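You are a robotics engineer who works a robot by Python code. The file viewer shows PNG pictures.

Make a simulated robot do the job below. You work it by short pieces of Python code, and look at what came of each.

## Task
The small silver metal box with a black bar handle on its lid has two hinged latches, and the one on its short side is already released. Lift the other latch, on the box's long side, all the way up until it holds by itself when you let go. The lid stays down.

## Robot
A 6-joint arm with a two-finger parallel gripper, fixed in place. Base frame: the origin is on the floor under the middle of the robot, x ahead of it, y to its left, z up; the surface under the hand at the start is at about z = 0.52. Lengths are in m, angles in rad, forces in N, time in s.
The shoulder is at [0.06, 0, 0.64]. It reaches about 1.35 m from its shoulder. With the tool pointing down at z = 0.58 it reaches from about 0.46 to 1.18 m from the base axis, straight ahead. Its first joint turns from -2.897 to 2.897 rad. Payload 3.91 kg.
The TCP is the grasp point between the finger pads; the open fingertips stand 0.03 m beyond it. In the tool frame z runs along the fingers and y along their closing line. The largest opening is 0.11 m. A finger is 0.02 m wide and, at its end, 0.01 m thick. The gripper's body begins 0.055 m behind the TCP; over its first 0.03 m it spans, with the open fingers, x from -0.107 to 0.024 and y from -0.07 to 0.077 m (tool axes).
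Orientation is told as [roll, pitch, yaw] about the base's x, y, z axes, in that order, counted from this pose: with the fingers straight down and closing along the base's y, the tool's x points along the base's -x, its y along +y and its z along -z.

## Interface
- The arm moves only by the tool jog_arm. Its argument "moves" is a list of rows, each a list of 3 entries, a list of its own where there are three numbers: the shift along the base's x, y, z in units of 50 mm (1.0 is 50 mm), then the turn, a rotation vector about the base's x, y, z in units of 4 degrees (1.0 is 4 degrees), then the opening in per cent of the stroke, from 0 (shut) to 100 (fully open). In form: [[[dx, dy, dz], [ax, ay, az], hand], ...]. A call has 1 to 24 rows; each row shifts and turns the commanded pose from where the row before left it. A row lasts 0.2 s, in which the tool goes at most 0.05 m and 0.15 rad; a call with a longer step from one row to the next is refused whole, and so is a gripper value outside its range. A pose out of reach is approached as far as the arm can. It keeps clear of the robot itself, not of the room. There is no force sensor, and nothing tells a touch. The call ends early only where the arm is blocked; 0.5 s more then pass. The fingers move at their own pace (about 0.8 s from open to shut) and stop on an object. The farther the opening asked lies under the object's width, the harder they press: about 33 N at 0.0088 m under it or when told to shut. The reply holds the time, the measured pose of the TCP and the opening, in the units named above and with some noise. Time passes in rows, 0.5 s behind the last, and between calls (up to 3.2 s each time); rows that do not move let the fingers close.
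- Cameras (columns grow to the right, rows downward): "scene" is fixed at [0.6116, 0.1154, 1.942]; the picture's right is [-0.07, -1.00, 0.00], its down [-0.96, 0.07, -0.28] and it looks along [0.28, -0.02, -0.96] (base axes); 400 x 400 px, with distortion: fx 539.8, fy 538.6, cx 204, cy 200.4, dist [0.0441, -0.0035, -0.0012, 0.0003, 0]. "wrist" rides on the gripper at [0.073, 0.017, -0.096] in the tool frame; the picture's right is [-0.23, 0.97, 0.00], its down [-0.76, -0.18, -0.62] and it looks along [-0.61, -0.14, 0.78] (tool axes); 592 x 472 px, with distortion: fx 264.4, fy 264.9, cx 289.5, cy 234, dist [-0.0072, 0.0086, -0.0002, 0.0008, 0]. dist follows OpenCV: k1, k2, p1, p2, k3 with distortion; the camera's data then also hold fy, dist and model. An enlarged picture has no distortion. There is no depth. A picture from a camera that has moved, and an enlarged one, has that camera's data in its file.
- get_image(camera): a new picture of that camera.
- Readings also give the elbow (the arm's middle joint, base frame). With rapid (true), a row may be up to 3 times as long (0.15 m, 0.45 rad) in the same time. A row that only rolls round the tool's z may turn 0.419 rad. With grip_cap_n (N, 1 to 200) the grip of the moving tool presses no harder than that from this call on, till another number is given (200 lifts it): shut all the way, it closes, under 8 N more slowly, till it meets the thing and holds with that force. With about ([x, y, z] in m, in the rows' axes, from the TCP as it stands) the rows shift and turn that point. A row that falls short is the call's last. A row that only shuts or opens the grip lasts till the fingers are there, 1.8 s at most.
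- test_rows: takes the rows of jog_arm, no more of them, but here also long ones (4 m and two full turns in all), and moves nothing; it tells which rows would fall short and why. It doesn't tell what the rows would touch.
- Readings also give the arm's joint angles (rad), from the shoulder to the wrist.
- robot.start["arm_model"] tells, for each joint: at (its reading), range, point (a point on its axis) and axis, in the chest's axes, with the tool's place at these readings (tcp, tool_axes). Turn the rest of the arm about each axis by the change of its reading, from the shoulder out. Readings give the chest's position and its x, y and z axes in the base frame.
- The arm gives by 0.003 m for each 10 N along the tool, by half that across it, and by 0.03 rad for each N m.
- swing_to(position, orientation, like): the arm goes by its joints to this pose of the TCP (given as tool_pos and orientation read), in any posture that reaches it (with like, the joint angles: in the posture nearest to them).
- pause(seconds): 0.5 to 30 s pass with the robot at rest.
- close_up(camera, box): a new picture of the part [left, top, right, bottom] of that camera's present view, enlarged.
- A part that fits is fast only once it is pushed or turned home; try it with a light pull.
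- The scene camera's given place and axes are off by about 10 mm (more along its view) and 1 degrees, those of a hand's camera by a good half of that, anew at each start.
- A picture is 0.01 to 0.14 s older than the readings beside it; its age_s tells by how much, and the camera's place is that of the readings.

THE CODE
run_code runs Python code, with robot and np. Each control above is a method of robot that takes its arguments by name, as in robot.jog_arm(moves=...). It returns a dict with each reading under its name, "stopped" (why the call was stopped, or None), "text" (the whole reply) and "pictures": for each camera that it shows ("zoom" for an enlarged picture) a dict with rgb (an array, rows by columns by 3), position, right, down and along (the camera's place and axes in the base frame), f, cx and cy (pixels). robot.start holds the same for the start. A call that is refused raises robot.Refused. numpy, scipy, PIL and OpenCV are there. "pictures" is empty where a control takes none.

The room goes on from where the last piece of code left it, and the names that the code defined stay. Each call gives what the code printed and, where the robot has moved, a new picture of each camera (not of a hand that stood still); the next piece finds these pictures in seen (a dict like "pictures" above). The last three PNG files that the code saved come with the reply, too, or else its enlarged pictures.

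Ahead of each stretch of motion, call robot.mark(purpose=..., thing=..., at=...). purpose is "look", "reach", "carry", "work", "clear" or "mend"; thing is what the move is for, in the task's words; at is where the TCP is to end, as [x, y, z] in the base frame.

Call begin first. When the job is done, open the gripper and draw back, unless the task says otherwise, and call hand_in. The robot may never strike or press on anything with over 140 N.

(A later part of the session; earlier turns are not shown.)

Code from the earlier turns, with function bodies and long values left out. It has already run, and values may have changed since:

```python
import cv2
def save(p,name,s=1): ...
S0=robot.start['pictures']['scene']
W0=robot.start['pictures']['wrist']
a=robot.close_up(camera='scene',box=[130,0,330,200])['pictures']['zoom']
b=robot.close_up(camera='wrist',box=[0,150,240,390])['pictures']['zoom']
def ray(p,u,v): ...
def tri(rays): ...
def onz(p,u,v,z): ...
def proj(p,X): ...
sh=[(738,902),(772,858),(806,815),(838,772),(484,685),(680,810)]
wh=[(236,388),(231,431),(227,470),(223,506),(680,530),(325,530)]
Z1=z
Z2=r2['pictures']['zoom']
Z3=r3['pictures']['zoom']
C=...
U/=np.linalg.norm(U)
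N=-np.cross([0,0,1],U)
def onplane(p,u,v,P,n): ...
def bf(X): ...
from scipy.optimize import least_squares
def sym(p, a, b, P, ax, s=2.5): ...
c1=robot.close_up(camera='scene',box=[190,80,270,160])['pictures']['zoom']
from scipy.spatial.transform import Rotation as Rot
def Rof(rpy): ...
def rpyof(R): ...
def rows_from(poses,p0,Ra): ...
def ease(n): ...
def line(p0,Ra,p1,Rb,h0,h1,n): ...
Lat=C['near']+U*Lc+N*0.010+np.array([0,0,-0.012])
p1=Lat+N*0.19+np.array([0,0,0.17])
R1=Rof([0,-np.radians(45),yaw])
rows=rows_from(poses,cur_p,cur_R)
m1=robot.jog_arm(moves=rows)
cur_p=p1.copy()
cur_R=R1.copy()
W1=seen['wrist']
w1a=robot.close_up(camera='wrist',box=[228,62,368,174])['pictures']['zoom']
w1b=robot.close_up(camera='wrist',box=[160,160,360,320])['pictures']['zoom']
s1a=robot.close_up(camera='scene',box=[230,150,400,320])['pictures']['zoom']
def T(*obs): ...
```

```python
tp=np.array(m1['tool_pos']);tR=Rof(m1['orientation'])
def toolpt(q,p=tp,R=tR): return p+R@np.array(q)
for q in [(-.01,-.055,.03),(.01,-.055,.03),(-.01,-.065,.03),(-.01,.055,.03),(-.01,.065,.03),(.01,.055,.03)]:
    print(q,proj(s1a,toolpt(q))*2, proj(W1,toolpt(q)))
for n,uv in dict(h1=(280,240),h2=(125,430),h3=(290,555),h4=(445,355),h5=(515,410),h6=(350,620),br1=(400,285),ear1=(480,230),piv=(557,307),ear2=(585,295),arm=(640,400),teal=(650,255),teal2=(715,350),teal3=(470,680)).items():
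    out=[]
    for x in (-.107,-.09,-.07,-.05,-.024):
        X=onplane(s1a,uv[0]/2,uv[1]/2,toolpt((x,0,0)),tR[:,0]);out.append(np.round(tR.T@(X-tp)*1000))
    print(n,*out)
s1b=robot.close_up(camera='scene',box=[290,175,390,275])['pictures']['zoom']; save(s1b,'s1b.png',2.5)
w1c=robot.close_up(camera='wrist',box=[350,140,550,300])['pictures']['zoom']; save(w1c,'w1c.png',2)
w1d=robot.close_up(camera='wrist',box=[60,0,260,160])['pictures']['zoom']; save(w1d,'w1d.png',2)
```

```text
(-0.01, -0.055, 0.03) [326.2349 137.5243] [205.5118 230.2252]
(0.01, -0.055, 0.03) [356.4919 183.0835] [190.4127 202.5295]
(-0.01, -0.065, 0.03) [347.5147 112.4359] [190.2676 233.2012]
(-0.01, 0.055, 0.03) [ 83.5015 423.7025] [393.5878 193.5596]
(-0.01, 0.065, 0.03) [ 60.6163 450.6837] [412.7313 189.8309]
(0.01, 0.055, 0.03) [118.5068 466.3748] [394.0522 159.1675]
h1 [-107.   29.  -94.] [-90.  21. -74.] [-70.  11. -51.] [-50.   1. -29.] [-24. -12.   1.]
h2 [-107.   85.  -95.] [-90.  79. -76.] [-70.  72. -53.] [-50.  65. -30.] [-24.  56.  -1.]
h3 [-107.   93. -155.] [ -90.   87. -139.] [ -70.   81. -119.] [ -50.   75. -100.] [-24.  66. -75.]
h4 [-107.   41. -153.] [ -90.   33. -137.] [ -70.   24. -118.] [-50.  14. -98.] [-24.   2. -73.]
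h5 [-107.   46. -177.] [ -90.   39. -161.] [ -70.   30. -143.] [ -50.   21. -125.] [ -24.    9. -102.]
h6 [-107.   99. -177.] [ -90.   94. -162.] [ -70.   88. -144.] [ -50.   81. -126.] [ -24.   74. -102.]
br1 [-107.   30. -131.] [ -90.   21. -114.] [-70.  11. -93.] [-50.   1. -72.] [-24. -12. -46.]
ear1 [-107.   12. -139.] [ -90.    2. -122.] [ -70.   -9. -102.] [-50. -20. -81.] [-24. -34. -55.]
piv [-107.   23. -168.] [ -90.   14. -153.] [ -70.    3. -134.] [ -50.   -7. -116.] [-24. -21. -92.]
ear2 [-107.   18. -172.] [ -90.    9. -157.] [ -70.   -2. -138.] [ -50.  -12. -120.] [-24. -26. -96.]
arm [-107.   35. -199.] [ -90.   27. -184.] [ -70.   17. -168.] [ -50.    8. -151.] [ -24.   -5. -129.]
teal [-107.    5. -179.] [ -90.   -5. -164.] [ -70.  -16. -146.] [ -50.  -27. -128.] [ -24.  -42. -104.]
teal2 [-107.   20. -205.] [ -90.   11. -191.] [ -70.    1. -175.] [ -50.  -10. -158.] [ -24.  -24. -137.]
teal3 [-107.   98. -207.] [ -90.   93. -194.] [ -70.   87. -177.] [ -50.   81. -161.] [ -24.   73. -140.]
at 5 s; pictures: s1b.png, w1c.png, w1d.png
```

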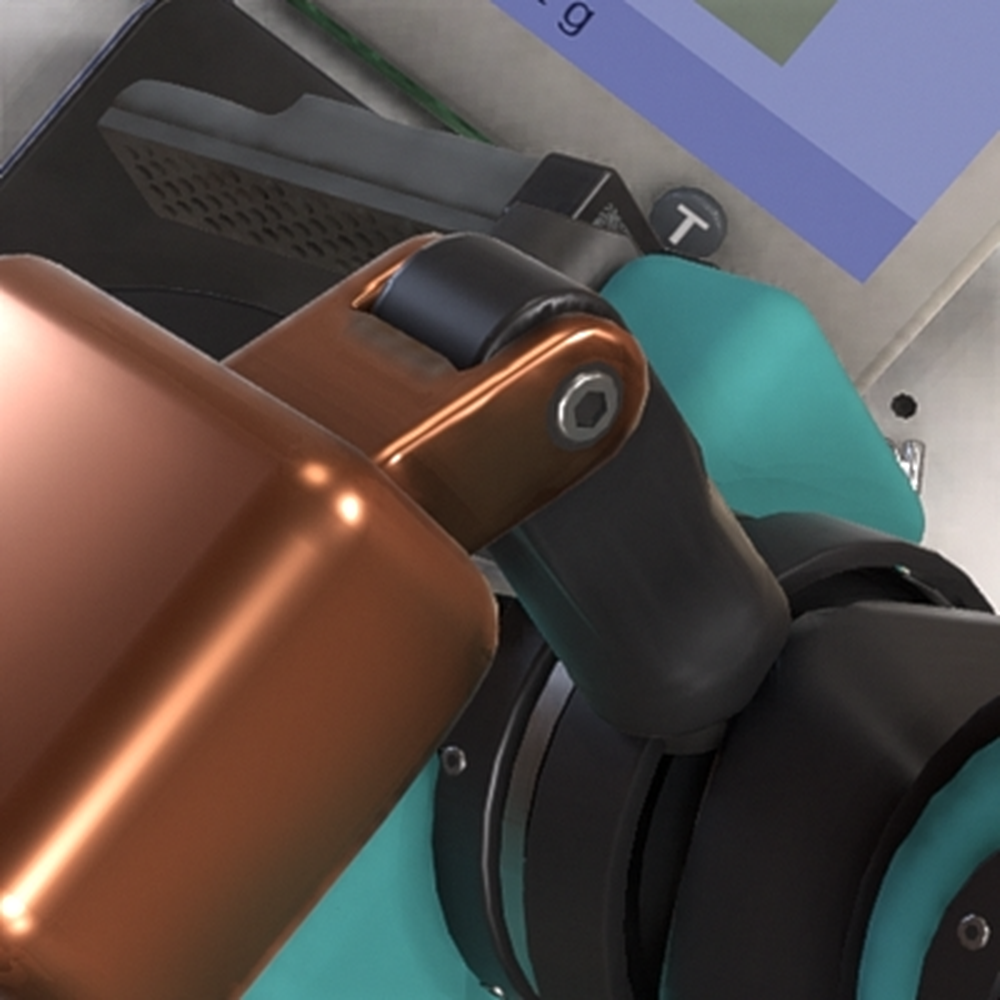

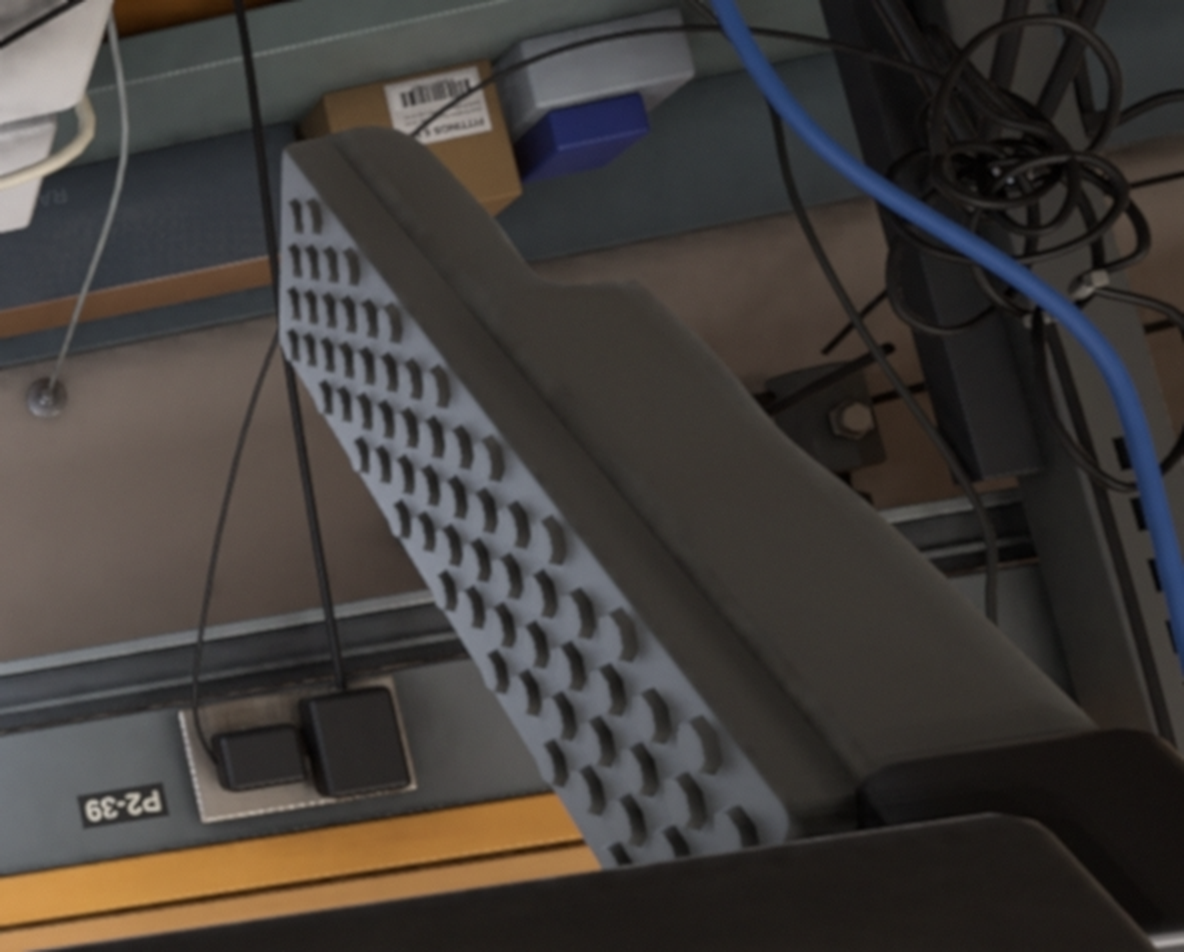

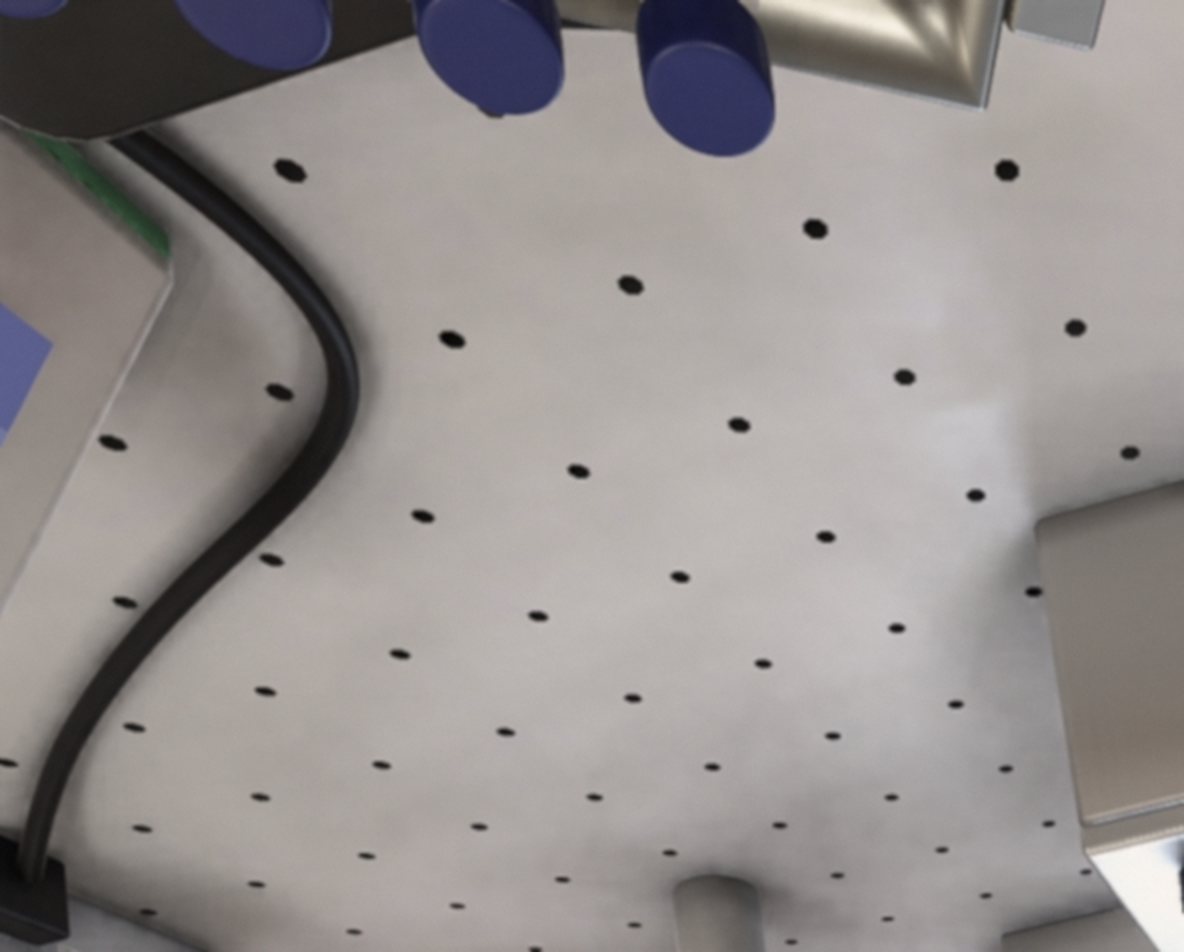

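```python
def holes(p,amin=6,amax=700):
    g=cv2.cvtColor(p['rgb'],cv2.COLOR_RGB2GRAY).astype(np.float32)
    bg=cv2.medianBlur(g.astype(np.uint8),41).astype(np.float32)
    m=((g<bg*0.6)&(bg>110)).astype(np.uint8)
    n,lab,st,cen=cv2.connectedComponentsWithStats(m)
    out=[]
    for i in range(1,n):
        x,y,w,h,A=st[i]
        if A<amin or A>amax or x<2 or y<2 or x+w>g.shape[1]-2 or y+h>g.shape[0]-2: continue
        if A/(w*h)<0.55 or max(w,h)/min(w,h)>3: continue
        ring=g[max(0,y-4):y+h+4,max(0,x-4):x+w+4]
        e=np.r_[ring[0],ring[-1],ring[:,0],ring[:,-1]]
        if e.min()<0.8*np.median(e): continue
        out.append(cen[i])
    return np.array(out)
HV={'a':(a,'S'),'Z1':(Z1,'S'),'s1a':(s1a,'S'),'c1':(c1,'S'),'w1a':(w1a,'W1'),'w1d':(w1d,'W1')}
e1=robot.close_up(camera='scene',box=[130,170,260,300])['pictures']['zoom'];HV['e1']=(e1,'S')
e2=robot.close_up(camera='scene',box=[0,70,130,200])['pictures']['zoom'];HV['e2']=(e2,'S')
e3=robot.close_up(camera='wrist',box=[240,0,440,160])['pictures']['zoom'];HV['e3']=(e3,'W1')
e4=robot.close_up(camera='scene',box=[270,0,400,130])['pictures']['zoom'];HV['e4']=(e4,'S')
HP={}
for k,(p,c) in HV.items():
    h=holes(p,amin=4);HP[k]=h
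    P_=np.array([bf(onz(p,u,v,1.021 if c=='S' else 1.028))[:2] for u,v in h])
    print(k,len(h));print(np.round(P_[:14]).tolist())
```

```text
a 44
[[382.0, -133.0], [382.0, -96.0], [346.0, -133.0], [455.0, 12.0], [382.0, -60.0], [346.0, -97.0], [310.0, -133.0], [419.0, 12.0], [383.0, -24.0], [346.0, -61.0], [310.0, -97.0], [419.0, 48.0], [346.0, -24.0], [310.0, -60.0]]
Z1 15
[[165.0, -133.0], [129.0, -169.0], [92.0, -206.0], [165.0, -97.0], [92.0, -170.0], [56.0, -170.0], [129.0, 12.0], [93.0, 12.0], [-16.0, -97.0], [93.0, 48.0], [56.0, 12.0], [57.0, 48.0], [20.0, 12.0], [-16.0, -25.0]]
s1a 14
[[202.0, 84.0], [166.0, 48.0], [202.0, 121.0], [166.0, 84.0], [166.0, 121.0], [129.0, 84.0], [129.0, 121.0], [93.0, 84.0], [275.0, 303.0], [93.0, 121.0], [57.0, 120.0], [239.0, 339.0], [94.0, 339.0], [57.0, 340.0]]
c1 8
[[274.0, -60.0], [274.0, -24.0], [274.0, 12.0], [238.0, 12.0], [165.0, -61.0], [238.0, 48.0], [202.0, 48.0], [166.0, 48.0]]
w1a 14
[[-44.0, -32.0], [65.0, 5.0], [-8.0, -32.0], [102.0, 5.0], [-44.0, -69.0], [-44.0, -106.0], [139.0, -32.0], [-7.0, -106.0], [-44.0, -142.0], [-36.0, -152.0], [176.0, -105.0], [176.0, -142.0], [176.0, -179.0], [154.0, -325.0]]
w1d 48
[[212.0, 115.0], [102.0, 78.0], [138.0, 78.0], [175.0, 78.0], [102.0, 41.0], [212.0, 78.0], [139.0, 41.0], [249.0, 78.0], [175.0, 41.0], [285.0, 78.0], [102.0, 5.0], [212.0, 42.0], [139.0, 5.0], [249.0, 42.0]]
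e1 22
[[93.0, 12.0], [129.0, 84.0], [93.0, 48.0], [57.0, 12.0], [93.0, 84.0], [56.0, 48.0], [20.0, 12.0], [-16.0, -25.0], [93.0, 121.0], [57.0, 84.0], [20.0, 48.0], [-16.0, 11.0], [57.0, 121.0], [20.0, 84.0]]
e2 22
[[128.0, -242.0], [20.0, -350.0], [92.0, -242.0], [56.0, -278.0], [20.0, -314.0], [-17.0, -351.0], [92.0, -206.0], [56.0, -242.0], [20.0, -278.0], [-53.0, -351.0], [92.0, -170.0], [56.0, -206.0], [-53.0, -315.0], [56.0, -170.0]]
e3 21
[[29.0, 78.0], [65.0, 78.0], [-44.0, 41.0], [-8.0, 41.0], [29.0, 41.0], [-44.0, 5.0], [65.0, 41.0], [-8.0, 5.0], [29.0, 5.0], [-44.0, -32.0], [66.0, 5.0], [-8.0, -32.0], [102.0, 5.0], [-44.0, -69.0]]
e4 30
[[491.0, 12.0], [491.0, 49.0], [455.0, 12.0], [492.0, 85.0], [455.0, 49.0], [419.0, 12.0], [383.0, -24.0], [492.0, 121.0], [456.0, 85.0], [419.0, 48.0], [383.0, 12.0], [346.0, -24.0], [492.0, 157.0], [456.0, 121.0]]
at 5 s; pictures: 020_zoom.png, 021_zoom.png, 022_zoom.png
```

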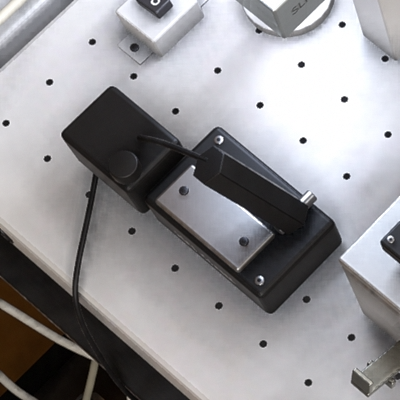

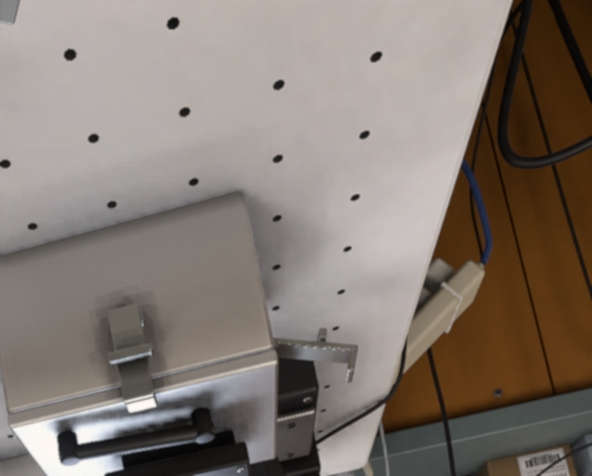

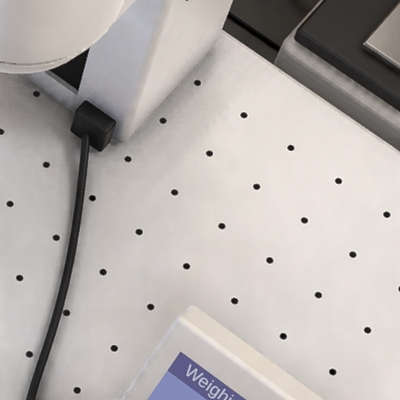

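```python
for p in (W1,w1a,w1b,w1c,w1d,e3): print(p['position'],p['along'])
g=robot.get_image(camera='wrist');print(g['text'])
# nominal mount
def mount(p,tp_,R_):
    return R_.T@(p['position']-tp_), R_.T@np.c_[p['right'],p['down'],p['along']]
print(mount(W1,tp,tR));print(mount(W0,np.array(robot.start['tool_pos']),Rof(robot.start['orientation'])))
```

```text
[ 0.6795 -0.0835  1.2828] [ 0.7881  0.6032 -0.1221]
[ 0.6795 -0.0835  1.2828] [ 0.7881  0.6032 -0.1221]
[ 0.6795 -0.0835  1.2828] [ 0.7881  0.6032 -0.1221]
[ 0.6795 -0.0835  1.2828] [ 0.7881  0.6032 -0.1221]
[ 0.6795 -0.0835  1.2828] [ 0.7881  0.6032 -0.1221]
[ 0.6795 -0.0835  1.2828] [ 0.7881  0.6032 -0.1221]
taken
(array([ 0.0735,  0.0164, -0.0957]), array([[-0.2278, -0.7605, -0.6081],
       [ 0.9737, -0.1786, -0.1413],
       [-0.0011, -0.6244,  0.7811]]))
(array([ 0.0722,  0.0175, -0.0957]), array([[-0.2256, -0.7612, -0.6079],
       [ 0.9741, -0.1779, -0.1387],
       [-0.0026, -0.6236,  0.7817]]))
at 5 s; pictures: none, as the robot has not moved
```

```python
MP=np.array([0.0729,0.017,-0.0957]);MR=Rot.from_matrix([mount(W1,tp,tR)[1],mount(W0,np.array(robot.start['tool_pos']),Rof(robot.start['orientation']))[1]]).mean().as_matrix()
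def nrm(p,u,v,s=1):
    o,d=ray(p,u/s-(0.5-0.5/s),v/s-(0.5-0.5/s))
    c=np.c_[p['right'],p['down'],p['along']].T@d
    return c[:2]/c[2]
views={'W0':(np.array(robot.start['tool_pos']),Rof(robot.start['orientation']),W0),'W1':(tp,tR,W1)}
def toolpose_est(k):
    p_,R_,Wp=views[k]
    Rc=np.c_[Wp['right'],Wp['down'],Wp['along']]
    R2=Rot.from_matrix(Rc@MR.T).as_matrix();p2=Wp['position']-R2@MP
    return (p_+p2)/2,Rot.from_matrix([R_,R2]).mean().as_matrix()
gobs=[]
def addholes(p,c,h,off,sp,zz):
    for u,v in h:
        q=(bf(onz(p,u,v,zz))[:2]-off)/sp
        if np.abs(q-np.round(q)).max()<0.12: gobs.append((c,nrm(p,u,v),np.round(q),0.5/p['f']))
for k,(p,c) in HV.items():
    addholes(p,c,HP[k],np.array([20,12]) if c=='S' else np.array([29,5]),36.3 if c=='S' else 36.7,1.021 if c=='S' else 1.028)
for s_,w_ in list(zip(sh,wh))[:5]:
    q=np.round((bf(onz(S0,s_[0]/2.5,s_[1]/2.5,1.021))[:2]-[20,12])/36.3)
    gobs.append(('W0',nrm(b,*w_,1.6),q,0.8/b['f']));gobs.append(('S',nrm(S0,*s_,2.5),q,0.6/S0['f']))
pobs={}
def addp(name,*obs):
    for c,p,u,v,s in obs: pobs.setdefault(name,[]).append((c,nrm(p,u,v,s),1.2/p['f']))
addp('peg1',('S',c1,248,686,2),('W1',w1b,686,333,2))
addp('peg2',('S',c1,388,694,2),('W1',w1b,601,331,2))
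addp('peg3',('S',c1,511,632,2),('W1',w1b,488,346,2))
addp('cone',('S',c1,347,240,2),('W1',w1b,610,784,2))
addp('near',('S',Z1,476,813,2.5),('W1',w1a,892,514,2))
addp('right',('S',Z1,876,379,2.5),('W1',w1a,135,696,2))
addp('far',('S',Z1,495,79,2.5),('W1',w1a,298,915,2))
addp('hookL',('S',Z2,405,475,2.5),('W1',w1a,550,639,2))
addp('hookR',('S',Z2,481,392,2.5),('W1',w1a,470,657,2))
addp('plL',('S',Z2,487,541,2.5),('W1',w1a,541,600,2))
addp('plR',('S',Z2,563,457,2.5),('W1',w1a,458,619,2))
addp('barL',('S',Z2,510,642,2.5),('W1',w1a,536,482,2))
addp('barR',('S',Z2,622,520,2.5),('W1',w1a,415,508,2))
addp('rtip',('S',Z3,303,730,2.5),('W1',w1a,1124,464,2))
addp('rhook',('S',Z3,315,675,2.5),('W1',w1a,1111,533,2))
addp('scr1',('S',Z1,339,531,2.5),('W1',w1a,789,819,2))
addp('scr2',('S',Z1,557,303,2.5),('W1',w1a,437,897,2))
addp('h1',('S',Z2,135,432,2.5),('W1',w1a,686,730,2))
addp('h2',('S',Z2,570,70,2.5),('W1',w1a,303,794,2))
# finger tip corners: (camera, view, sx, y, obs)
fobs=[('W1','W1',1,.055,nrm(w1c,284,150,2),2/w1c['f']),('W1','W1',-1,.055,nrm(w1c,280,345,2),2/w1c['f']),
      ('W1','W1',1,-.055,nrm(w1b,183,293,2),2/w1b['f']),('W1','W1',-1,-.055,nrm(w1b,268,440,2),2/w1b['f']),
      ('S','W1',-1,-.055,nrm(s1b,99,124,2.5),2/s1b['f']),('S','W1',1,-.055,nrm(s1b,160,217,2.5),2/s1b['f'])]
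SR=Rot.from_matrix(np.c_[S0['right'],S0['down'],S0['along']]).as_matrix()
def solve():
    vk=list(views);names=list(pobs);base={k:toolpose_est(k) for k in vk}
    def unpack(x):
        cams={'S':(S0['position']+x[:3],Rot.from_rotvec(x[3:6]).as_matrix()@SR)};tools={}
        mp=MP+x[6:9];mr=Rot.from_rotvec(x[9:12]).as_matrix()@MR
        for i,k in enumerate(vk):
            d=x[19+6*i:25+6*i];R_=Rot.from_rotvec(d[3:]).as_matrix()@base[k][1];p_=base[k][0]+d[:3]
            tools[k]=(p_,R_);cams[k]=(p_+R_@mp,R_@mr)
        pts=dict(zip(names,x[19+6*len(vk):].reshape(-1,3)))
        return cams,tools,pts,mp,mr
    def pr(c,X):
        q=c[1].T@(X-c[0]);return q[:2]/q[2]
    def res(x):
        cams,tools,pts,mp,mr=unpack(x);r=[x[:3]/0.008,x[3:6]/0.012,x[6:9]/0.004,x[9:12]/0.007,[(x[17]-0.01)/0.002,(x[18]-0.03)/0.001]]
        for i in range(len(vk)): d=x[19+6*i:25+6*i];r+=[d[:3]/0.0005,d[3:]/0.002]
        u_=np.array([np.cos(x[15]),np.sin(x[15]),0]);n_=-np.cross([0,0,1],u_)
        for c,o,q,s in gobs: r.append((pr(cams[c],x[12:15]+x[16]*(q[0]*u_+q[1]*n_))-o)/s)
        for n in names:
            for c,o,s in pobs[n]: r.append((pr(cams[c],pts[n])-o)/s)
        for c,v,sx,y,o,s in fobs: r.append((pr(cams[c],tools[v][0]+tools[v][1]@np.array([sx*x[17],y,x[18]]))-o)/s)
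        return np.concatenate(r)
    g0=C['near']+U*0.02+N*0.012;g0[2]=1.021
    x0=np.r_[np.zeros(12),g0,np.arctan2(U[1],U[0]),0.0363,0.01,0.03,np.zeros(6*len(vk)),np.tile(Lat,len(names))]
    r=least_squares(res,x0,x_scale=0.01)
    r=least_squares(res,r.x,loss='soft_l1',x_scale=0.01)
    cov=np.linalg.pinv(r.jac.T@r.jac)
    return r,unpack(r.x),np.sqrt(np.diag(cov))
sol,(cams,tools,pts,mp,mr),sd=solve()
print(np.sqrt(np.mean(sol.fun**2)),sol.x[:19],sd[:19],sep='\n');print(sol.fun[-12:])
def setframe():
    global Ub,Nb,Ob
    Ub=np.array([np.cos(sol.x[15]),np.sin(sol.x[15]),0]);Nb=-np.cross([0,0,1],Ub)
    Ob=(pts['near']+pts['right'])/2
setframe()
def b2(X): X=X-Ob;return np.round(np.array([X@Ub,X@Nb,X[2]])*1000,1)
def w2(u,n,z): return Ob+(Ub*u+Nb*n+np.array([0,0,z]))/1000
print(Ob,Ub,Nb,sd[-3:])
for n in pts: print(n,pts[n],b2(pts[n]))
```

```text
0.34080925802906015
[-0.0015  0.0026  0.0171  0.0019 -0.0119 -0.0077  0.0018 -0.0005  0.0032
  0.0038 -0.0014  0.0034  0.8966  0.1543  1.0195 -0.7851  0.0373  0.0094
  0.0294]
[0.001  0.0009 0.0025 0.0004 0.0006 0.003  0.0004 0.0005 0.0012 0.0023
 0.0025 0.0023 0.0009 0.0011 0.0013 0.0029 0.0001 0.0002 0.0011]
[-0.5863  0.4252 -0.541  -0.3112  0.1775 -0.5024  0.3124  0.952   0.0129
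  1.6242 -0.2107  0.6486]
[0.9337 0.1342 1.1048] [ 0.7073 -0.7069  0.    ] [-0.7069 -0.7073  0.    ] [0.0012 0.0012 0.0012]
peg1 [0.9137 0.0809 1.2216] [ 23.5  51.8 116.8]
peg2 [0.9108 0.0605 1.2217] [ 35.8  68.3 116.8]
peg3 [0.9188 0.0418 1.2221] [ 54.8  75.8 117.2]
cone [0.9439 0.0666 1.3016] [ 55.   40.6 196.8]
near [0.8901 0.1774 1.1049] [-61.4   0.2   0.1]
right [0.9773 0.0909 1.1047] [61.4 -0.2 -0.1]
far [1.0518 0.1652 1.1047] [  61.6 -105.5   -0.2]
hookL [0.9316 0.141  1.11  ] [-6.3 -3.4  5.1]
hookR [0.941  0.1319 1.1097] [ 6.8 -3.5  4.9]
plL [0.9229 0.1325 1.1097] [-6.5  8.8  4.9]
plR [0.9323 0.1233 1.1095] [6.7 8.6 4.6]
barL [0.9166 0.1307 1.0941] [ -9.7  14.5 -10.8]
barR [0.9303 0.1172 1.0935] [  9.6  14.4 -11.4]
rtip [0.8913 0.242  1.0815] [-106.2  -46.3  -23.3]
rhook [0.8941 0.2387 1.0934] [-101.9  -46.   -11.5]
scr1 [0.9436 0.1997 1.128 ] [-39.3 -53.3  23.1]
scr2 [0.9891 0.154  1.1279] [ 25.2 -53.2  23.1]
h1 [0.9354 0.1706 1.1193] [-24.5 -27.   14.4]
h2 [0.9755 0.1193 1.1187] [ 40.1 -19.   13.9]
at 5 s; pictures: none, as the robot has not moved
```

```python
def cray(c,p,u,v,s=1):
    o=nrm(p,u,v,s);d=cams[c][1]@np.r_[o,1];return cams[c][0],d/np.linalg.norm(d)
def cplane(c,p,u,v,s,P,n):
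    o,d=cray(c,p,u,v,s);return o+d*((P-o)@n)/(d@n)
for sc,wc in [((737,570),(712,100)),((763,562),(490,50))]:
    X,e=tri([cray('S',S0,*sc,2.5),cray('W1',w1d,*wc,2)]);print('cap',b2(X),e)
X,e=tri([cray('S',S0,680,565,2.5),cray('W1',w1d,985,105,2)]);print('rack corner',b2(X),e)
X,e=tri([cray('S',S0,772,432,2.5),cray('W1',w1d,95,140,2)]);print('hot corner',b2(X),e)
X,e=tri([cray('S',S0,737,385,2.5),cray('W1',w1d,172,285,2)]);print('scale corner',b2(X),e)
for n,uv,zz in [('cap',(737,570),0),('cap',(842,537),0),('cap',(782,615),0),('cap',(863,591),0),('rack',(680,565),-20),('rack',(712,672),-20),('rack',(667,587),-20),('rack',(698,660),-20),('hot',(515,735),-45),('hot',(772,432),-45)]:
    print(n,b2(cplane('S',S0,*uv,2.5,w2(0,0,zz),np.array([0,0,1]))))
tp1,tR1=tools['W1']
for n,uv in dict(h1=(280,240),h2=(125,430),h3=(290,555),h4=(445,355),h5=(515,410),h6=(350,620),br1=(400,285),ear1=(480,230),piv=(557,307),ear2=(585,295),arm=(640,400),teal=(650,255),teal2=(715,350),teal3=(470,680)).items():
    out=[]
    for x in (-.107,-.09,-.07,-.05,-.024):
        X=cplane('S',s1a,*uv,2,tp1+tR1[:,0]*x,tR1[:,0]);out.append(np.round(tR1.T@(X-tp1)*1000))
    print(n,*out)
# released latch profile, in the plane of its near side
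for n,uv in dict(tip=(1124,464),outer_root=(886,441),hook_end=(1108,535),bar=(1035,417),bar2=(1014,415)).items():
    print(n,b2(cplane('W1',w1a,*uv,2,w2(0,-46.2,0),Nb)))
for n,uv,nn in [('plate bottom L',(492,345),8.7),('plate bottom R',(410,364),8.7),('knuckle top',(512,402),4.5),('knuckle bot',(505,355),4.5),('bar bot L',(532,455),14.4),('bar bot R',(411,486),14.4),('wall bot',(795,22),0),('wall bot',(60,222),0),('lid gap',(880,470),0)]:
    print(n,b2(cplane('W1',w1a,*uv,2,w2(0,nn,0),Nb)))
for n,uv,uu in [('kn top',(463,630),-7.6),('kn bot',(463,648),-7.6),('kn in',(448,612),-7.6),('bar bot',(503,665),-9.7),('bar in',(484,617),-9.7)]:
    print(n,b2(cplane('S',Z2,*uv,2.5,w2(uu,0,0),Ub)))
```

```text
cap [ 30.2 211.5  30.8] [0.00010212964968046985, 0.00010212964968032565]
cap [ 45.5 220.7  30.1] [0.00020334389653202219, 0.00020334389653204382]
rack corner [ 14.3 180.8   6.3] [0.0020331194740132695, 0.0020331194740133307]
hot corner [147.3 163.7 -50.9] [0.0038778073982867734, 0.003877807398286752]
scale corner [172.8 121.1 -74.5] [0.0005109716604078332, 0.0005109716604079083]
cap [ 39.6 210.4   0. ]
cap [101.8 248.7   0. ]
cap [ 34.8 250.7   0. ]
cap [ 81.3 280.6   0. ]
rack [ 23.7 178.8 -20. ]
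rack [-19.2 239.4 -20. ]
rack [  6.3 181.7 -20. ]
rack [-18.9 227.6 -20. ]
hot [-131.3  166.6  -45. ]
hot [148.7 165.8 -45. ]
h1 [-107.   20.  -84.] [-90.  11. -64.] [-70.   1. -41.] [-50. -10. -18.] [-24. -23.  12.]
h2 [-107.   78.  -85.] [-90.  72. -65.] [-70.  65. -42.] [-50.  57. -19.] [-24.  48.  11.]
h3 [-107.   88. -149.] [ -90.   82. -132.] [ -70.   75. -112.] [-50.  68. -92.] [-24.  59. -67.]
h4 [-107.   33. -147.] [ -90.   25. -131.] [ -70.   15. -111.] [-50.   5. -91.] [-24.  -7. -66.]
h5 [-107.   39. -172.] [ -90.   31. -156.] [ -70.   22. -138.] [ -50.   13. -120.] [-24.   0. -96.]
h6 [-107.   94. -172.] [ -90.   89. -156.] [ -70.   82. -138.] [ -50.   76. -120.] [-24.  68. -96.]
br1 [-107.   21. -124.] [ -90.   12. -106.] [-70.   2. -85.] [-50.  -9. -64.] [-24. -22. -37.]
ear1 [-107.    2. -132.] [ -90.   -8. -115.] [-70. -19. -94.] [-50. -30. -74.] [-24. -45. -47.]
piv [-107.   14. -164.] [ -90.    5. -148.] [ -70.   -6. -129.] [ -50.  -16. -110.] [-24. -31. -85.]
ear2 [-107.   10. -168.] [ -90.    0. -152.] [ -70.  -11. -133.] [ -50.  -22. -115.] [-24. -36. -90.]
arm [-107.   28. -195.] [ -90.   19. -181.] [ -70.    9. -164.] [ -50.   -1. -147.] [ -24.  -14. -125.]
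teal [-107.   -4. -175.] [ -90.  -14. -159.] [ -70.  -26. -141.] [ -50.  -37. -123.] [-24. -53. -99.]
teal2 [-107.   12. -202.] [ -90.    3. -188.] [ -70.   -8. -172.] [ -50.  -19. -155.] [ -24.  -33. -133.]
teal3 [-107.   94. -204.] [ -90.   89. -190.] [ -70.   82. -173.] [ -50.   76. -157.] [ -24.   68. -135.]
tip [-106.5  -46.2  -23.3]
outer_root [-67.9 -46.2 -37.8]
hook_end [-101.4  -46.2  -11.4]
bar [-93.6 -46.2 -35.5]
bar2 [-90.2 -46.2 -36.8]
plate bottom L [ -6.1   8.7 -37.9]
plate bottom R [  7.1   8.7 -38.3]
knuckle top [ -7.3   4.5 -30.5]
knuckle bot [ -7.5   4.5 -38.5]
bar bot L [ -9.4  14.4 -15.2]
bar bot R [  9.6  14.4 -15.1]
wall bot [-61.8   0.  -84.2]
wall bot [ 61.4   0.  -84.1]
lid gap [-61.   -0.   -7.5]
kn top [ -7.6   4.2 -30.9]
kn bot [ -7.6   3.8 -38. ]
kn in [ -7.6   2.  -28.7]
bar bot [ -9.7  12.7 -22.9]
bar in [ -9.7  10.4 -10.5]
at 5 s; pictures: none, as the robot has not moved
```

```python
def boxpts(x,y,z,st=6):
    g=[np.linspace(a_,b_,max(2,int(abs(b_-a_)/st)+1)) for a_,b_ in (x,y,z)]
    return np.array(np.meshgrid(*g)).reshape(3,-1).T/1000
PARTS={'body':boxpts((-26,26),(-70,70),(-140,-55)),'housing':boxpts((-112,-40),(-5,85),(-165,-55)),'bracket':boxpts((-85,-25),(-36,5),(-135,-70)),
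       'cam':boxpts((40,115),(-25,60),(-160,-80)),'wrist':boxpts((-50,50),(-50,50),(-260,-140),10),'fing-':boxpts((-10,10),(-68,-55),(-55,30),3),'fing+':boxpts((-10,10),(55,68),(-55,30),3)}
def B2(P): Q=(P-Ob)*1000;return np.c_[Q@Ub,Q@Nb,Q[:,2]]
def dcyl(Q,c,r,z0,z1): return np.hypot(np.maximum(np.hypot(Q[:,0]-c[0],Q[:,1]-c[1])-r,0),np.maximum(np.maximum(z0-Q[:,2],Q[:,2]-z1),0))
def dbox(Q,lo,hi): return np.linalg.norm(np.maximum(np.maximum(np.array(lo)-Q,Q-np.array(hi)),0),axis=1)
OBS={'head':lambda Q:np.min([dcyl(Q,(55,40.5),33,105,235),dcyl(Q,(55,40.5),14,74,105),dcyl(Q,(55,40.5),38,112,122)],axis=0),
     'rack':lambda Q:np.minimum(dbox(Q,(-22,178,-60),(160,300,8)),dbox(Q,(20,200,0),(120,290,33))),'hot':lambda Q:dbox(Q,(-135,163,-90),(150,340,-42)),
     'rel':lambda Q:dbox(Q,(-107,-63,-40),(-61,-43,-9))}
def clear(poses):
    out={}
    for p_,R_,*_ in poses:
        for k,P_ in PARTS.items():
            Q=B2(p_+P_@R_.T)
            for o,f in OBS.items():
                d=f(Q).min()
                if d<out.get((k,o),45): out[(k,o)]=round(float(d),1)
    return out
FC=np.array([0.0094,-0.0595,0.0294])   # lower tip edge of the right finger, tool frame
def pose(u,n,z,th=52,yw=8):
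    R_=Rof([0,-np.radians(th),np.arctan2(-Nb[1],-Nb[0])-np.radians(yw)])
    return w2(u,n,z)-R_@FC,R_
for th,yw in [(45,8),(50,0),(50,8),(52,8),(55,8)]:
    print(th,yw,clear([pose(0,-9,1.5,th,yw)]),clear([pose(0,36,-22,th,yw)]))
p2,R2=pose(0,16,24)
poses=line(cur_p,cur_R,p2,R2,100,100,10);print(p2,clear(poses))
rows=rows_from(poses,cur_p,cur_R);print(robot.test_rows(moves=rows)['text'])
```

```text
45 8 {('body', 'head'): 15.6, ('fing-', 'head'): 36.2, ('fing+', 'rel'): 20.5} {('bracket', 'head'): 40.9, ('cam', 'rack'): 32.5, ('cam', 'hot'): 22.7}
50 0 {('body', 'head'): 12.3, ('bracket', 'head'): 40.5, ('cam', 'rack'): 15.8, ('cam', 'hot'): 38.7, ('wrist', 'head'): 44.0, ('fing-', 'head'): 32.8, ('fing+', 'rel'): 33.1} {('bracket', 'head'): 41.3, ('cam', 'rack'): 12.5, ('cam', 'hot'): 9.4, ('wrist', 'rack'): 38.2}
50 8 {('body', 'head'): 20.5, ('cam', 'rack'): 40.2, ('cam', 'hot'): 42.3, ('fing-', 'head'): 39.9, ('fing+', 'rel'): 20.9} {('bracket', 'head'): 42.8, ('cam', 'rack'): 32.5, ('cam', 'hot'): 9.4}
52 8 {('body', 'head'): 23.0, ('cam', 'rack'): 39.1, ('cam', 'hot'): 38.5, ('fing-', 'head'): 40.5, ('fing+', 'rel'): 21.0} {('bracket', 'head'): 44.0, ('cam', 'rack'): 32.5, ('cam', 'hot'): 4.1, ('wrist', 'rack'): 43.3}
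55 8 {('body', 'head'): 27.2, ('cam', 'rack'): 38.8, ('cam', 'hot'): 32.3, ('fing-', 'head'): 41.8, ('fing+', 'rel'): 21.2} {('body', 'rack'): 40.1, ('cam', 'rack'): 32.5, ('cam', 'hot'): 0.0, ('wrist', 'rack'): 35.3}
[0.8727 0.1599 1.1543] {('fing-', 'head'): 22.0, ('body', 'head'): 18.6, ('bracket', 'head'): 42.3, ('cam', 'rack'): 29.1}
every row is in reach
at 5 s; pictures: scene, wrist
```

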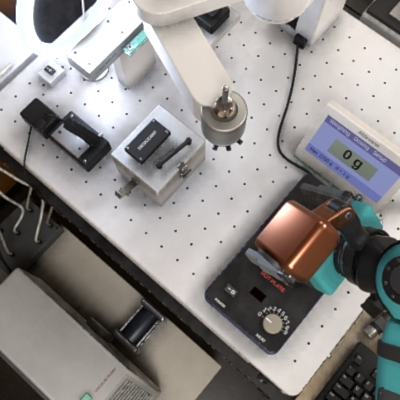

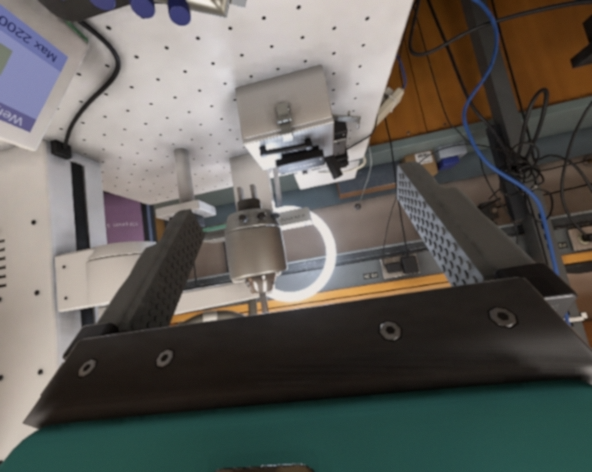

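```python
TH,YW=50,10
p2,R2=pose(0,14,24,TH,YW)
poses=line(cur_p,cur_R,p2,R2,100,100,9)
ss=ease(9);poses=[(p_-Ub*0.015*np.sin(np.pi*s),R_,h) for (p_,R_,h),s in zip(poses,ss)]
print(clear(poses))
rows=rows_from(poses,cur_p,cur_R)
robot.mark(purpose='reach',thing="latch on the box's long side",at=[float(x) for x in p2])
m2=robot.jog_arm(moves=rows);print(m2['text']);print(p2,rpyof(R2))
cur_p=p2.copy();cur_R=R2.copy()
```

```text
{('fing-', 'head'): 29.2, ('body', 'head'): 17.8, ('cam', 'rack'): 39.7}
time_s: 7.6
tool_pos: [0.8756, 0.165, 1.1574]
orientation: [-0.002, -0.87, 0.617]
opening: 0.1099
joint angles: [-0.108, 0.164, 0.0, 1.354, 0.503, 0.881, -0.682]
elbow: [0.2021, 0.0128, 1.2184]
joints allow a turn about the tool's z of: [3.665, -2.269]
chest position: [0.0627, 0.0012, 0.6391]
chest axes: [[1.0, 0.0, -0.0039], [0.0, 1.0, -0.0004], [0.0039, 0.0004, 1.0]]
[0.8762 0.1635 1.1549] [ 0.     -0.8727  0.6112]
at 8 s; pictures: scene, wrist
```

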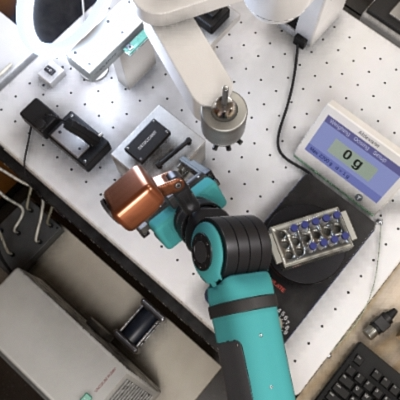

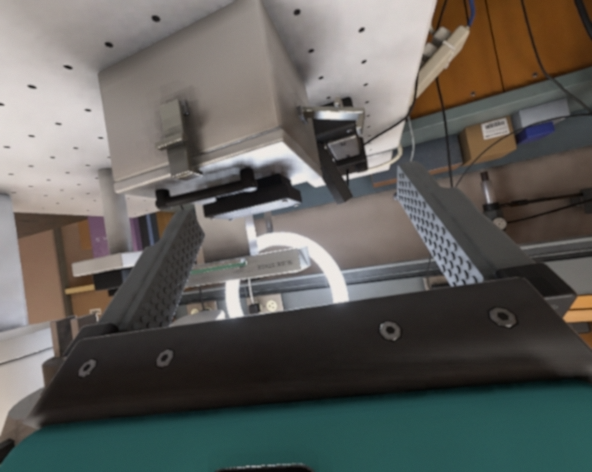

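```python
W2=seen['wrist'];S2=seen['scene']
w2a=robot.close_up(camera='wrist',box=[105,90,265,250])['pictures']['zoom']; save(w2a,'w2a.png',2)
w2b=robot.close_up(camera='wrist',box=[260,70,400,182])['pictures']['zoom']; save(w2b,'w2b.png',2)
s2a=robot.close_up(camera='scene',box=[150,130,217,197])['pictures']['zoom']; save(s2a,'s2a.png',2.5)
w2c=robot.close_up(camera='wrist',box=[0,0,240,192])['pictures']['zoom']
w2d=robot.close_up(camera='wrist',box=[200,0,440,192])['pictures']['zoom']
```

```text
at 8 s; pictures: w2a.png, w2b.png, s2a.png
```

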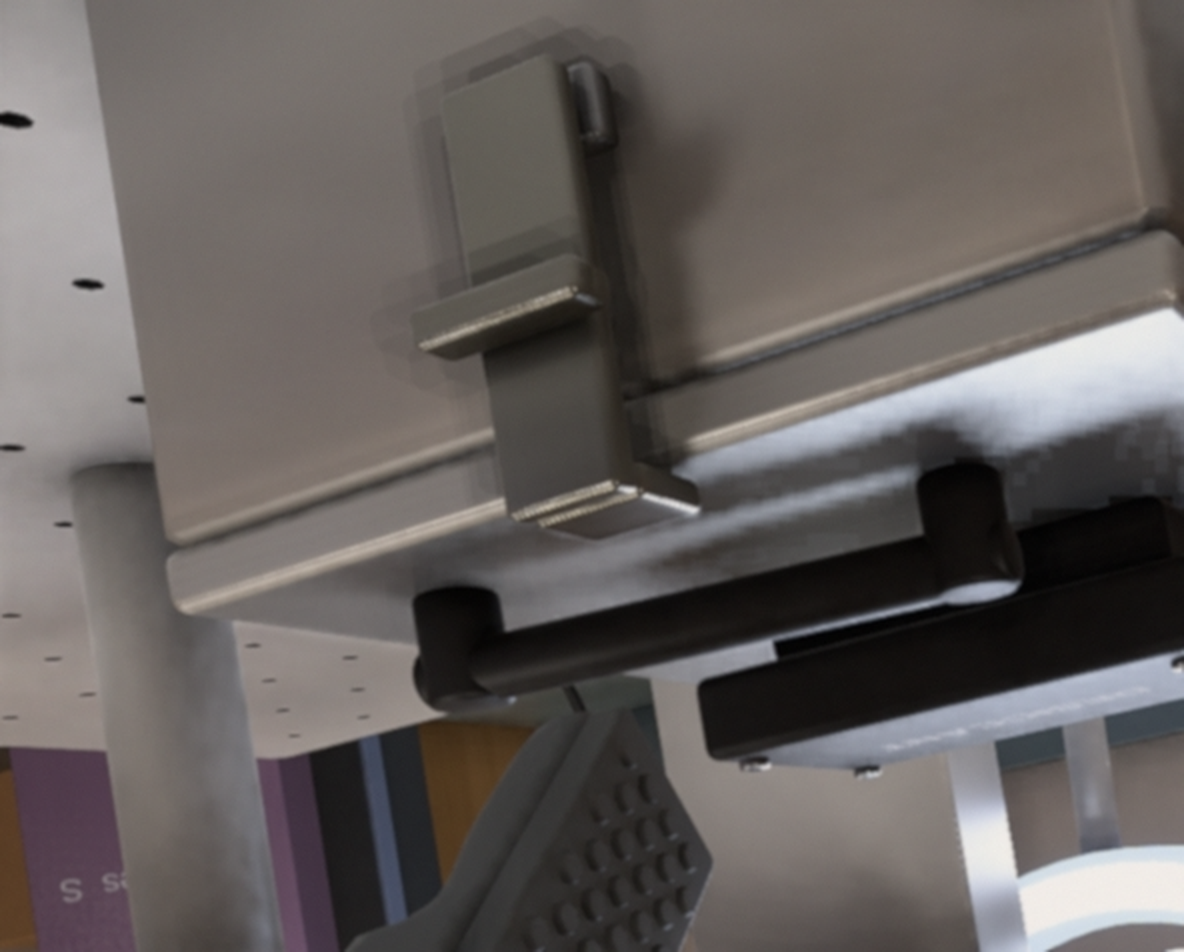

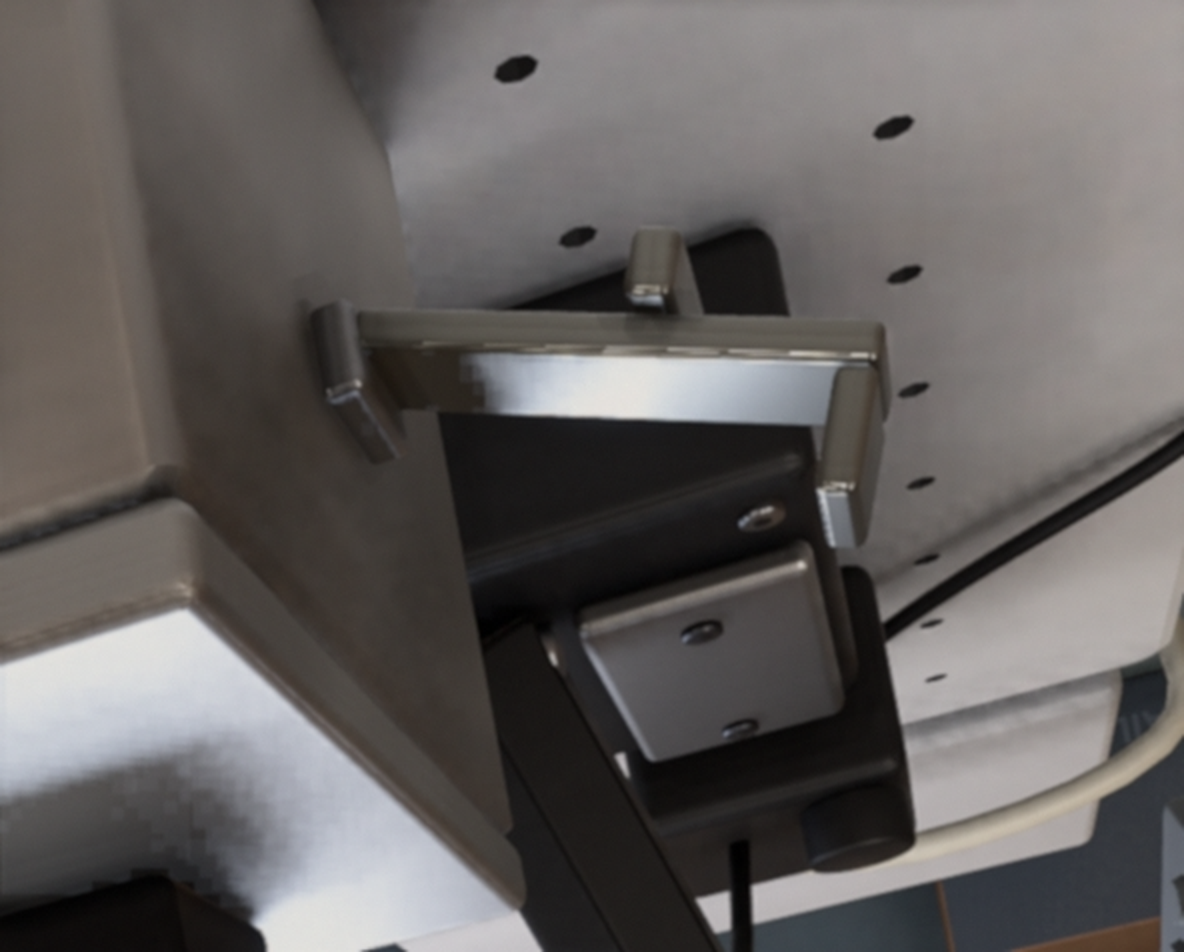

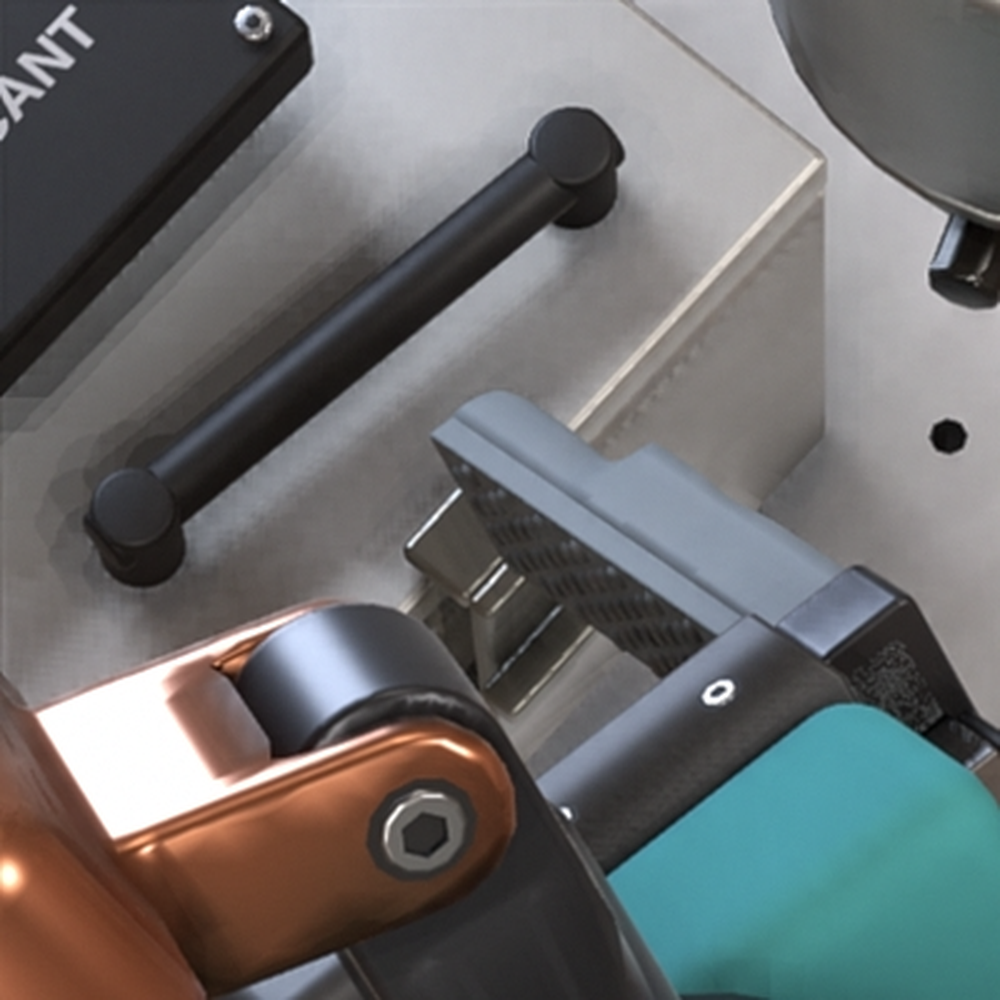

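```python
views['W2']=(np.array(m2['tool_pos']),Rof(m2['orientation']),W2)
p_,R_=toolpose_est('W2');cams['W2']=(p_+R_@mp,R_@mr)
def addgrid(c,p):
    k=0
    for u,v in holes(p,amin=6):
        X=cplane(c,p,u,v,1,sol.x[12:15],np.array([0,0,1]))-sol.x[12:15]
        q=np.array([X@Ub,X@Nb])/sol.x[16]
        if np.abs(q-np.round(q)).max()<0.15 and np.linalg.norm(X)<0.3: gobs.append((c,nrm(p,u,v),np.round(q),0.5/p['f']));k+=1
    return k
print(addgrid('W2',w2c),addgrid('W2',w2d),addgrid('W2',w2b))
addp('near',('W2',w2b,190,598,2));addp('right',('W2',w2a,182,610,2))
addp('hookL',('W2',w2a,697,511,2));addp('hookR',('W2',w2a,597,541,2))
addp('plL',('W2',w2a,615,484,2));addp('plR',('W2',w2a,512,515,2))
addp('barL',('W2',w2a,577,289,2));addp('barR',('W2',w2a,420,346,2))
addp('rtip',('W2',w2b,884,323,2));addp('rhook',('W2',w2b,853,487,2))
addp('scr2',('W2',w2a,756,768,2));addp('h1',('W2',w2a,978,592,2))
fobs+= [('S','W2',-1,-.055,nrm(s2a,431,436,2.5),2/s2a['f']),('W2','W2',1,-.055,nrm(w2a,630,709,2),2/w2a['f']),('W2','W2',-1,-.055,nrm(w2a,713,860,2),2/w2a['f'])]
sol,(cams,tools,pts,mp,mr),sd=solve();setframe()
print(np.sqrt(np.mean(sol.fun**2)),sol.x[:19],sd[:19],sep='\n');print(sol.fun[-18:])
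print(Ob,Ub)
for n in pts: print(n,pts[n],b2(pts[n]))
tp2,tR2=tools['W2'];print(tp2,rpyof(tR2),tp2-cur_p)
for q in [(1,-.055),(-1,-.055),(1,-.063)]: print(q,b2(tp2+tR2@np.array([q[0]*sol.x[17],q[1],sol.x[18]])))
print('released profile')
nn=b2(pts['rtip'])[1]
for n,uv in dict(o_root=(360,309),o_tip=(884,323),i_root=(365,345),i_tip=(878,360),hook_o=(853,487),hook_i=(818,485),hook_base=(836,368)).items():
    print(n,b2(cplane('W2',w2b,*uv,2,w2(0,nn,0),Nb)))
for n,uv in dict(k1=(340,300),k2=(360,383),k3=(328,392),k4=(310,312)).items():
    print(n,b2(cplane('W2',w2b,*uv,2,w2(0,nn+1,0),Nb)))
print('closed side')
for n,uv in dict(pl_bot=(547,55),pl_bot_in=(565,65),hook_low=(695,482),hook_top=(698,512),pl_top=(615,484),pl_top_in=(637,490),k1=(590,58),k2=(605,148)).items():
    print(n,b2(cplane('W2',w2a,*uv,2,w2(-6.5,0,0),Ub)))
print('handle')
for uv in [(700,592),(700,652)]:
    print([b2(cplane('W2',w2a,*uv,2,w2(0,nn_,0),Nb)) for nn_ in (-23,-24)])
for uv in [(312,328),(353,382)]:
    print(b2(cplane('S',s2a,*uv,2.5,w2(0,0,10),np.array([0,0,1]))))
```

```text
7 5 3
0.3697288044599144
[-0.0016  0.0026  0.0168  0.0018 -0.0119 -0.0084  0.0017 -0.0005  0.0027
  0.0032  0.      0.0046  0.8964  0.1539  1.0194 -0.7857  0.0373  0.0093
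  0.0292]
[0.001  0.0009 0.0021 0.0004 0.0006 0.0021 0.0003 0.0004 0.0012 0.0018
 0.0017 0.0018 0.0008 0.0007 0.001  0.0021 0.0001 0.0002 0.0011]
[-1.005   0.4555 -0.8334 -0.456   0.335  -0.1784  0.4025  1.1236 -0.1071
  1.3807 -0.3731  0.3258 -0.1786  0.9688 -0.4694 -0.3211  0.2542  0.2578]
[0.9335 0.1338 1.1047] [ 0.7069 -0.7074  0.    ]
peg1 [0.9134 0.0806 1.2214] [ 23.5  51.8 116.7]
peg2 [0.9105 0.0602 1.2215] [ 35.8  68.3 116.8]
peg3 [0.9186 0.0415 1.2219] [ 54.7  75.8 117.2]
cone [0.9437 0.0663 1.3014] [ 54.9  40.5 196.7]
near [0.8899 0.1769 1.1049] [-61.3   0.3   0.2]
right [0.9771 0.0906 1.1046] [61.3 -0.3 -0.2]
far [1.0516 0.1648 1.1045] [  61.6 -105.5   -0.2]
hookL [0.9315 0.1406 1.1096] [-6.3 -3.4  4.9]
hookR [0.9408 0.1316 1.1095] [ 6.7 -3.7  4.7]
plL [0.9227 0.1319 1.1094] [-6.3  8.9  4.7]
plR [0.9323 0.1231 1.109 ] [6.7 8.4 4.3]
barL [0.9166 0.1304 1.0931] [ -9.6  14.3 -11.7]
barR [0.9303 0.1172 1.0928] [  9.5  14.  -11.9]
rtip [0.891  0.2419 1.0812] [-106.5  -46.4  -23.6]
rhook [0.894  0.2385 1.0929] [-102.   -46.1  -11.8]
scr1 [0.9434 0.1993 1.1278] [-39.3 -53.3  23.1]
scr2 [0.9888 0.1535 1.1281] [ 25.1 -53.1  23.4]
h1 [0.9353 0.1704 1.119 ] [-24.6 -27.1  14.2]
h2 [0.9753 0.1189 1.1186] [ 40.1 -19.   13.8]
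[0.8751 0.1649 1.1573] [-0.0006 -0.8691  0.6155] [-0.001   0.0014  0.0024]
(1, -0.055) [-6.3 12.6 26.6]
(-1, -0.055) [-4.3  0.7 40.9]
(1, -0.063) [ 1.6 13.9 26.6]
released profile
o_root [-66.7 -46.4 -38.3]
o_tip [-106.6  -46.4  -23.6]
i_root [-66.6 -46.4 -35.3]
i_tip [-105.6  -46.4  -21. ]
hook_o [-102.1  -46.4  -11.9]
hook_i [-99.6 -46.4 -12.9]
hook_base [-102.5  -46.4  -21.4]
k1 [-65.4 -45.4 -39.1]
k2 [-65.8 -45.4 -31.9]
k3 [-63.  -45.4 -32. ]
k4 [-62.8 -45.4 -39. ]
closed side
pl_bot [ -6.5   9.  -37.7]
pl_bot_in [ -6.5   6.5 -37.9]
hook_low [-6.5 -3.5  1.8]
hook_top [-6.5 -3.1  5. ]
pl_top [-6.5  9.4  4.8]
pl_top_in [-6.5  6.2  4.7]
k1 [ -6.5   2.3 -40.6]
k2 [ -6.5   2.3 -31.3]
handle
[array([  8.5, -23. ,   6.9]), array([  9.2, -24. ,   6.6])]
[array([  9.9, -23. ,  13.8]), array([ 10.6, -24. ,  13.6])]
[  5.4 -27.6  10. ]
[  3.5 -19.7  10. ]
at 8 s; pictures: none, as the robot has not moved
```

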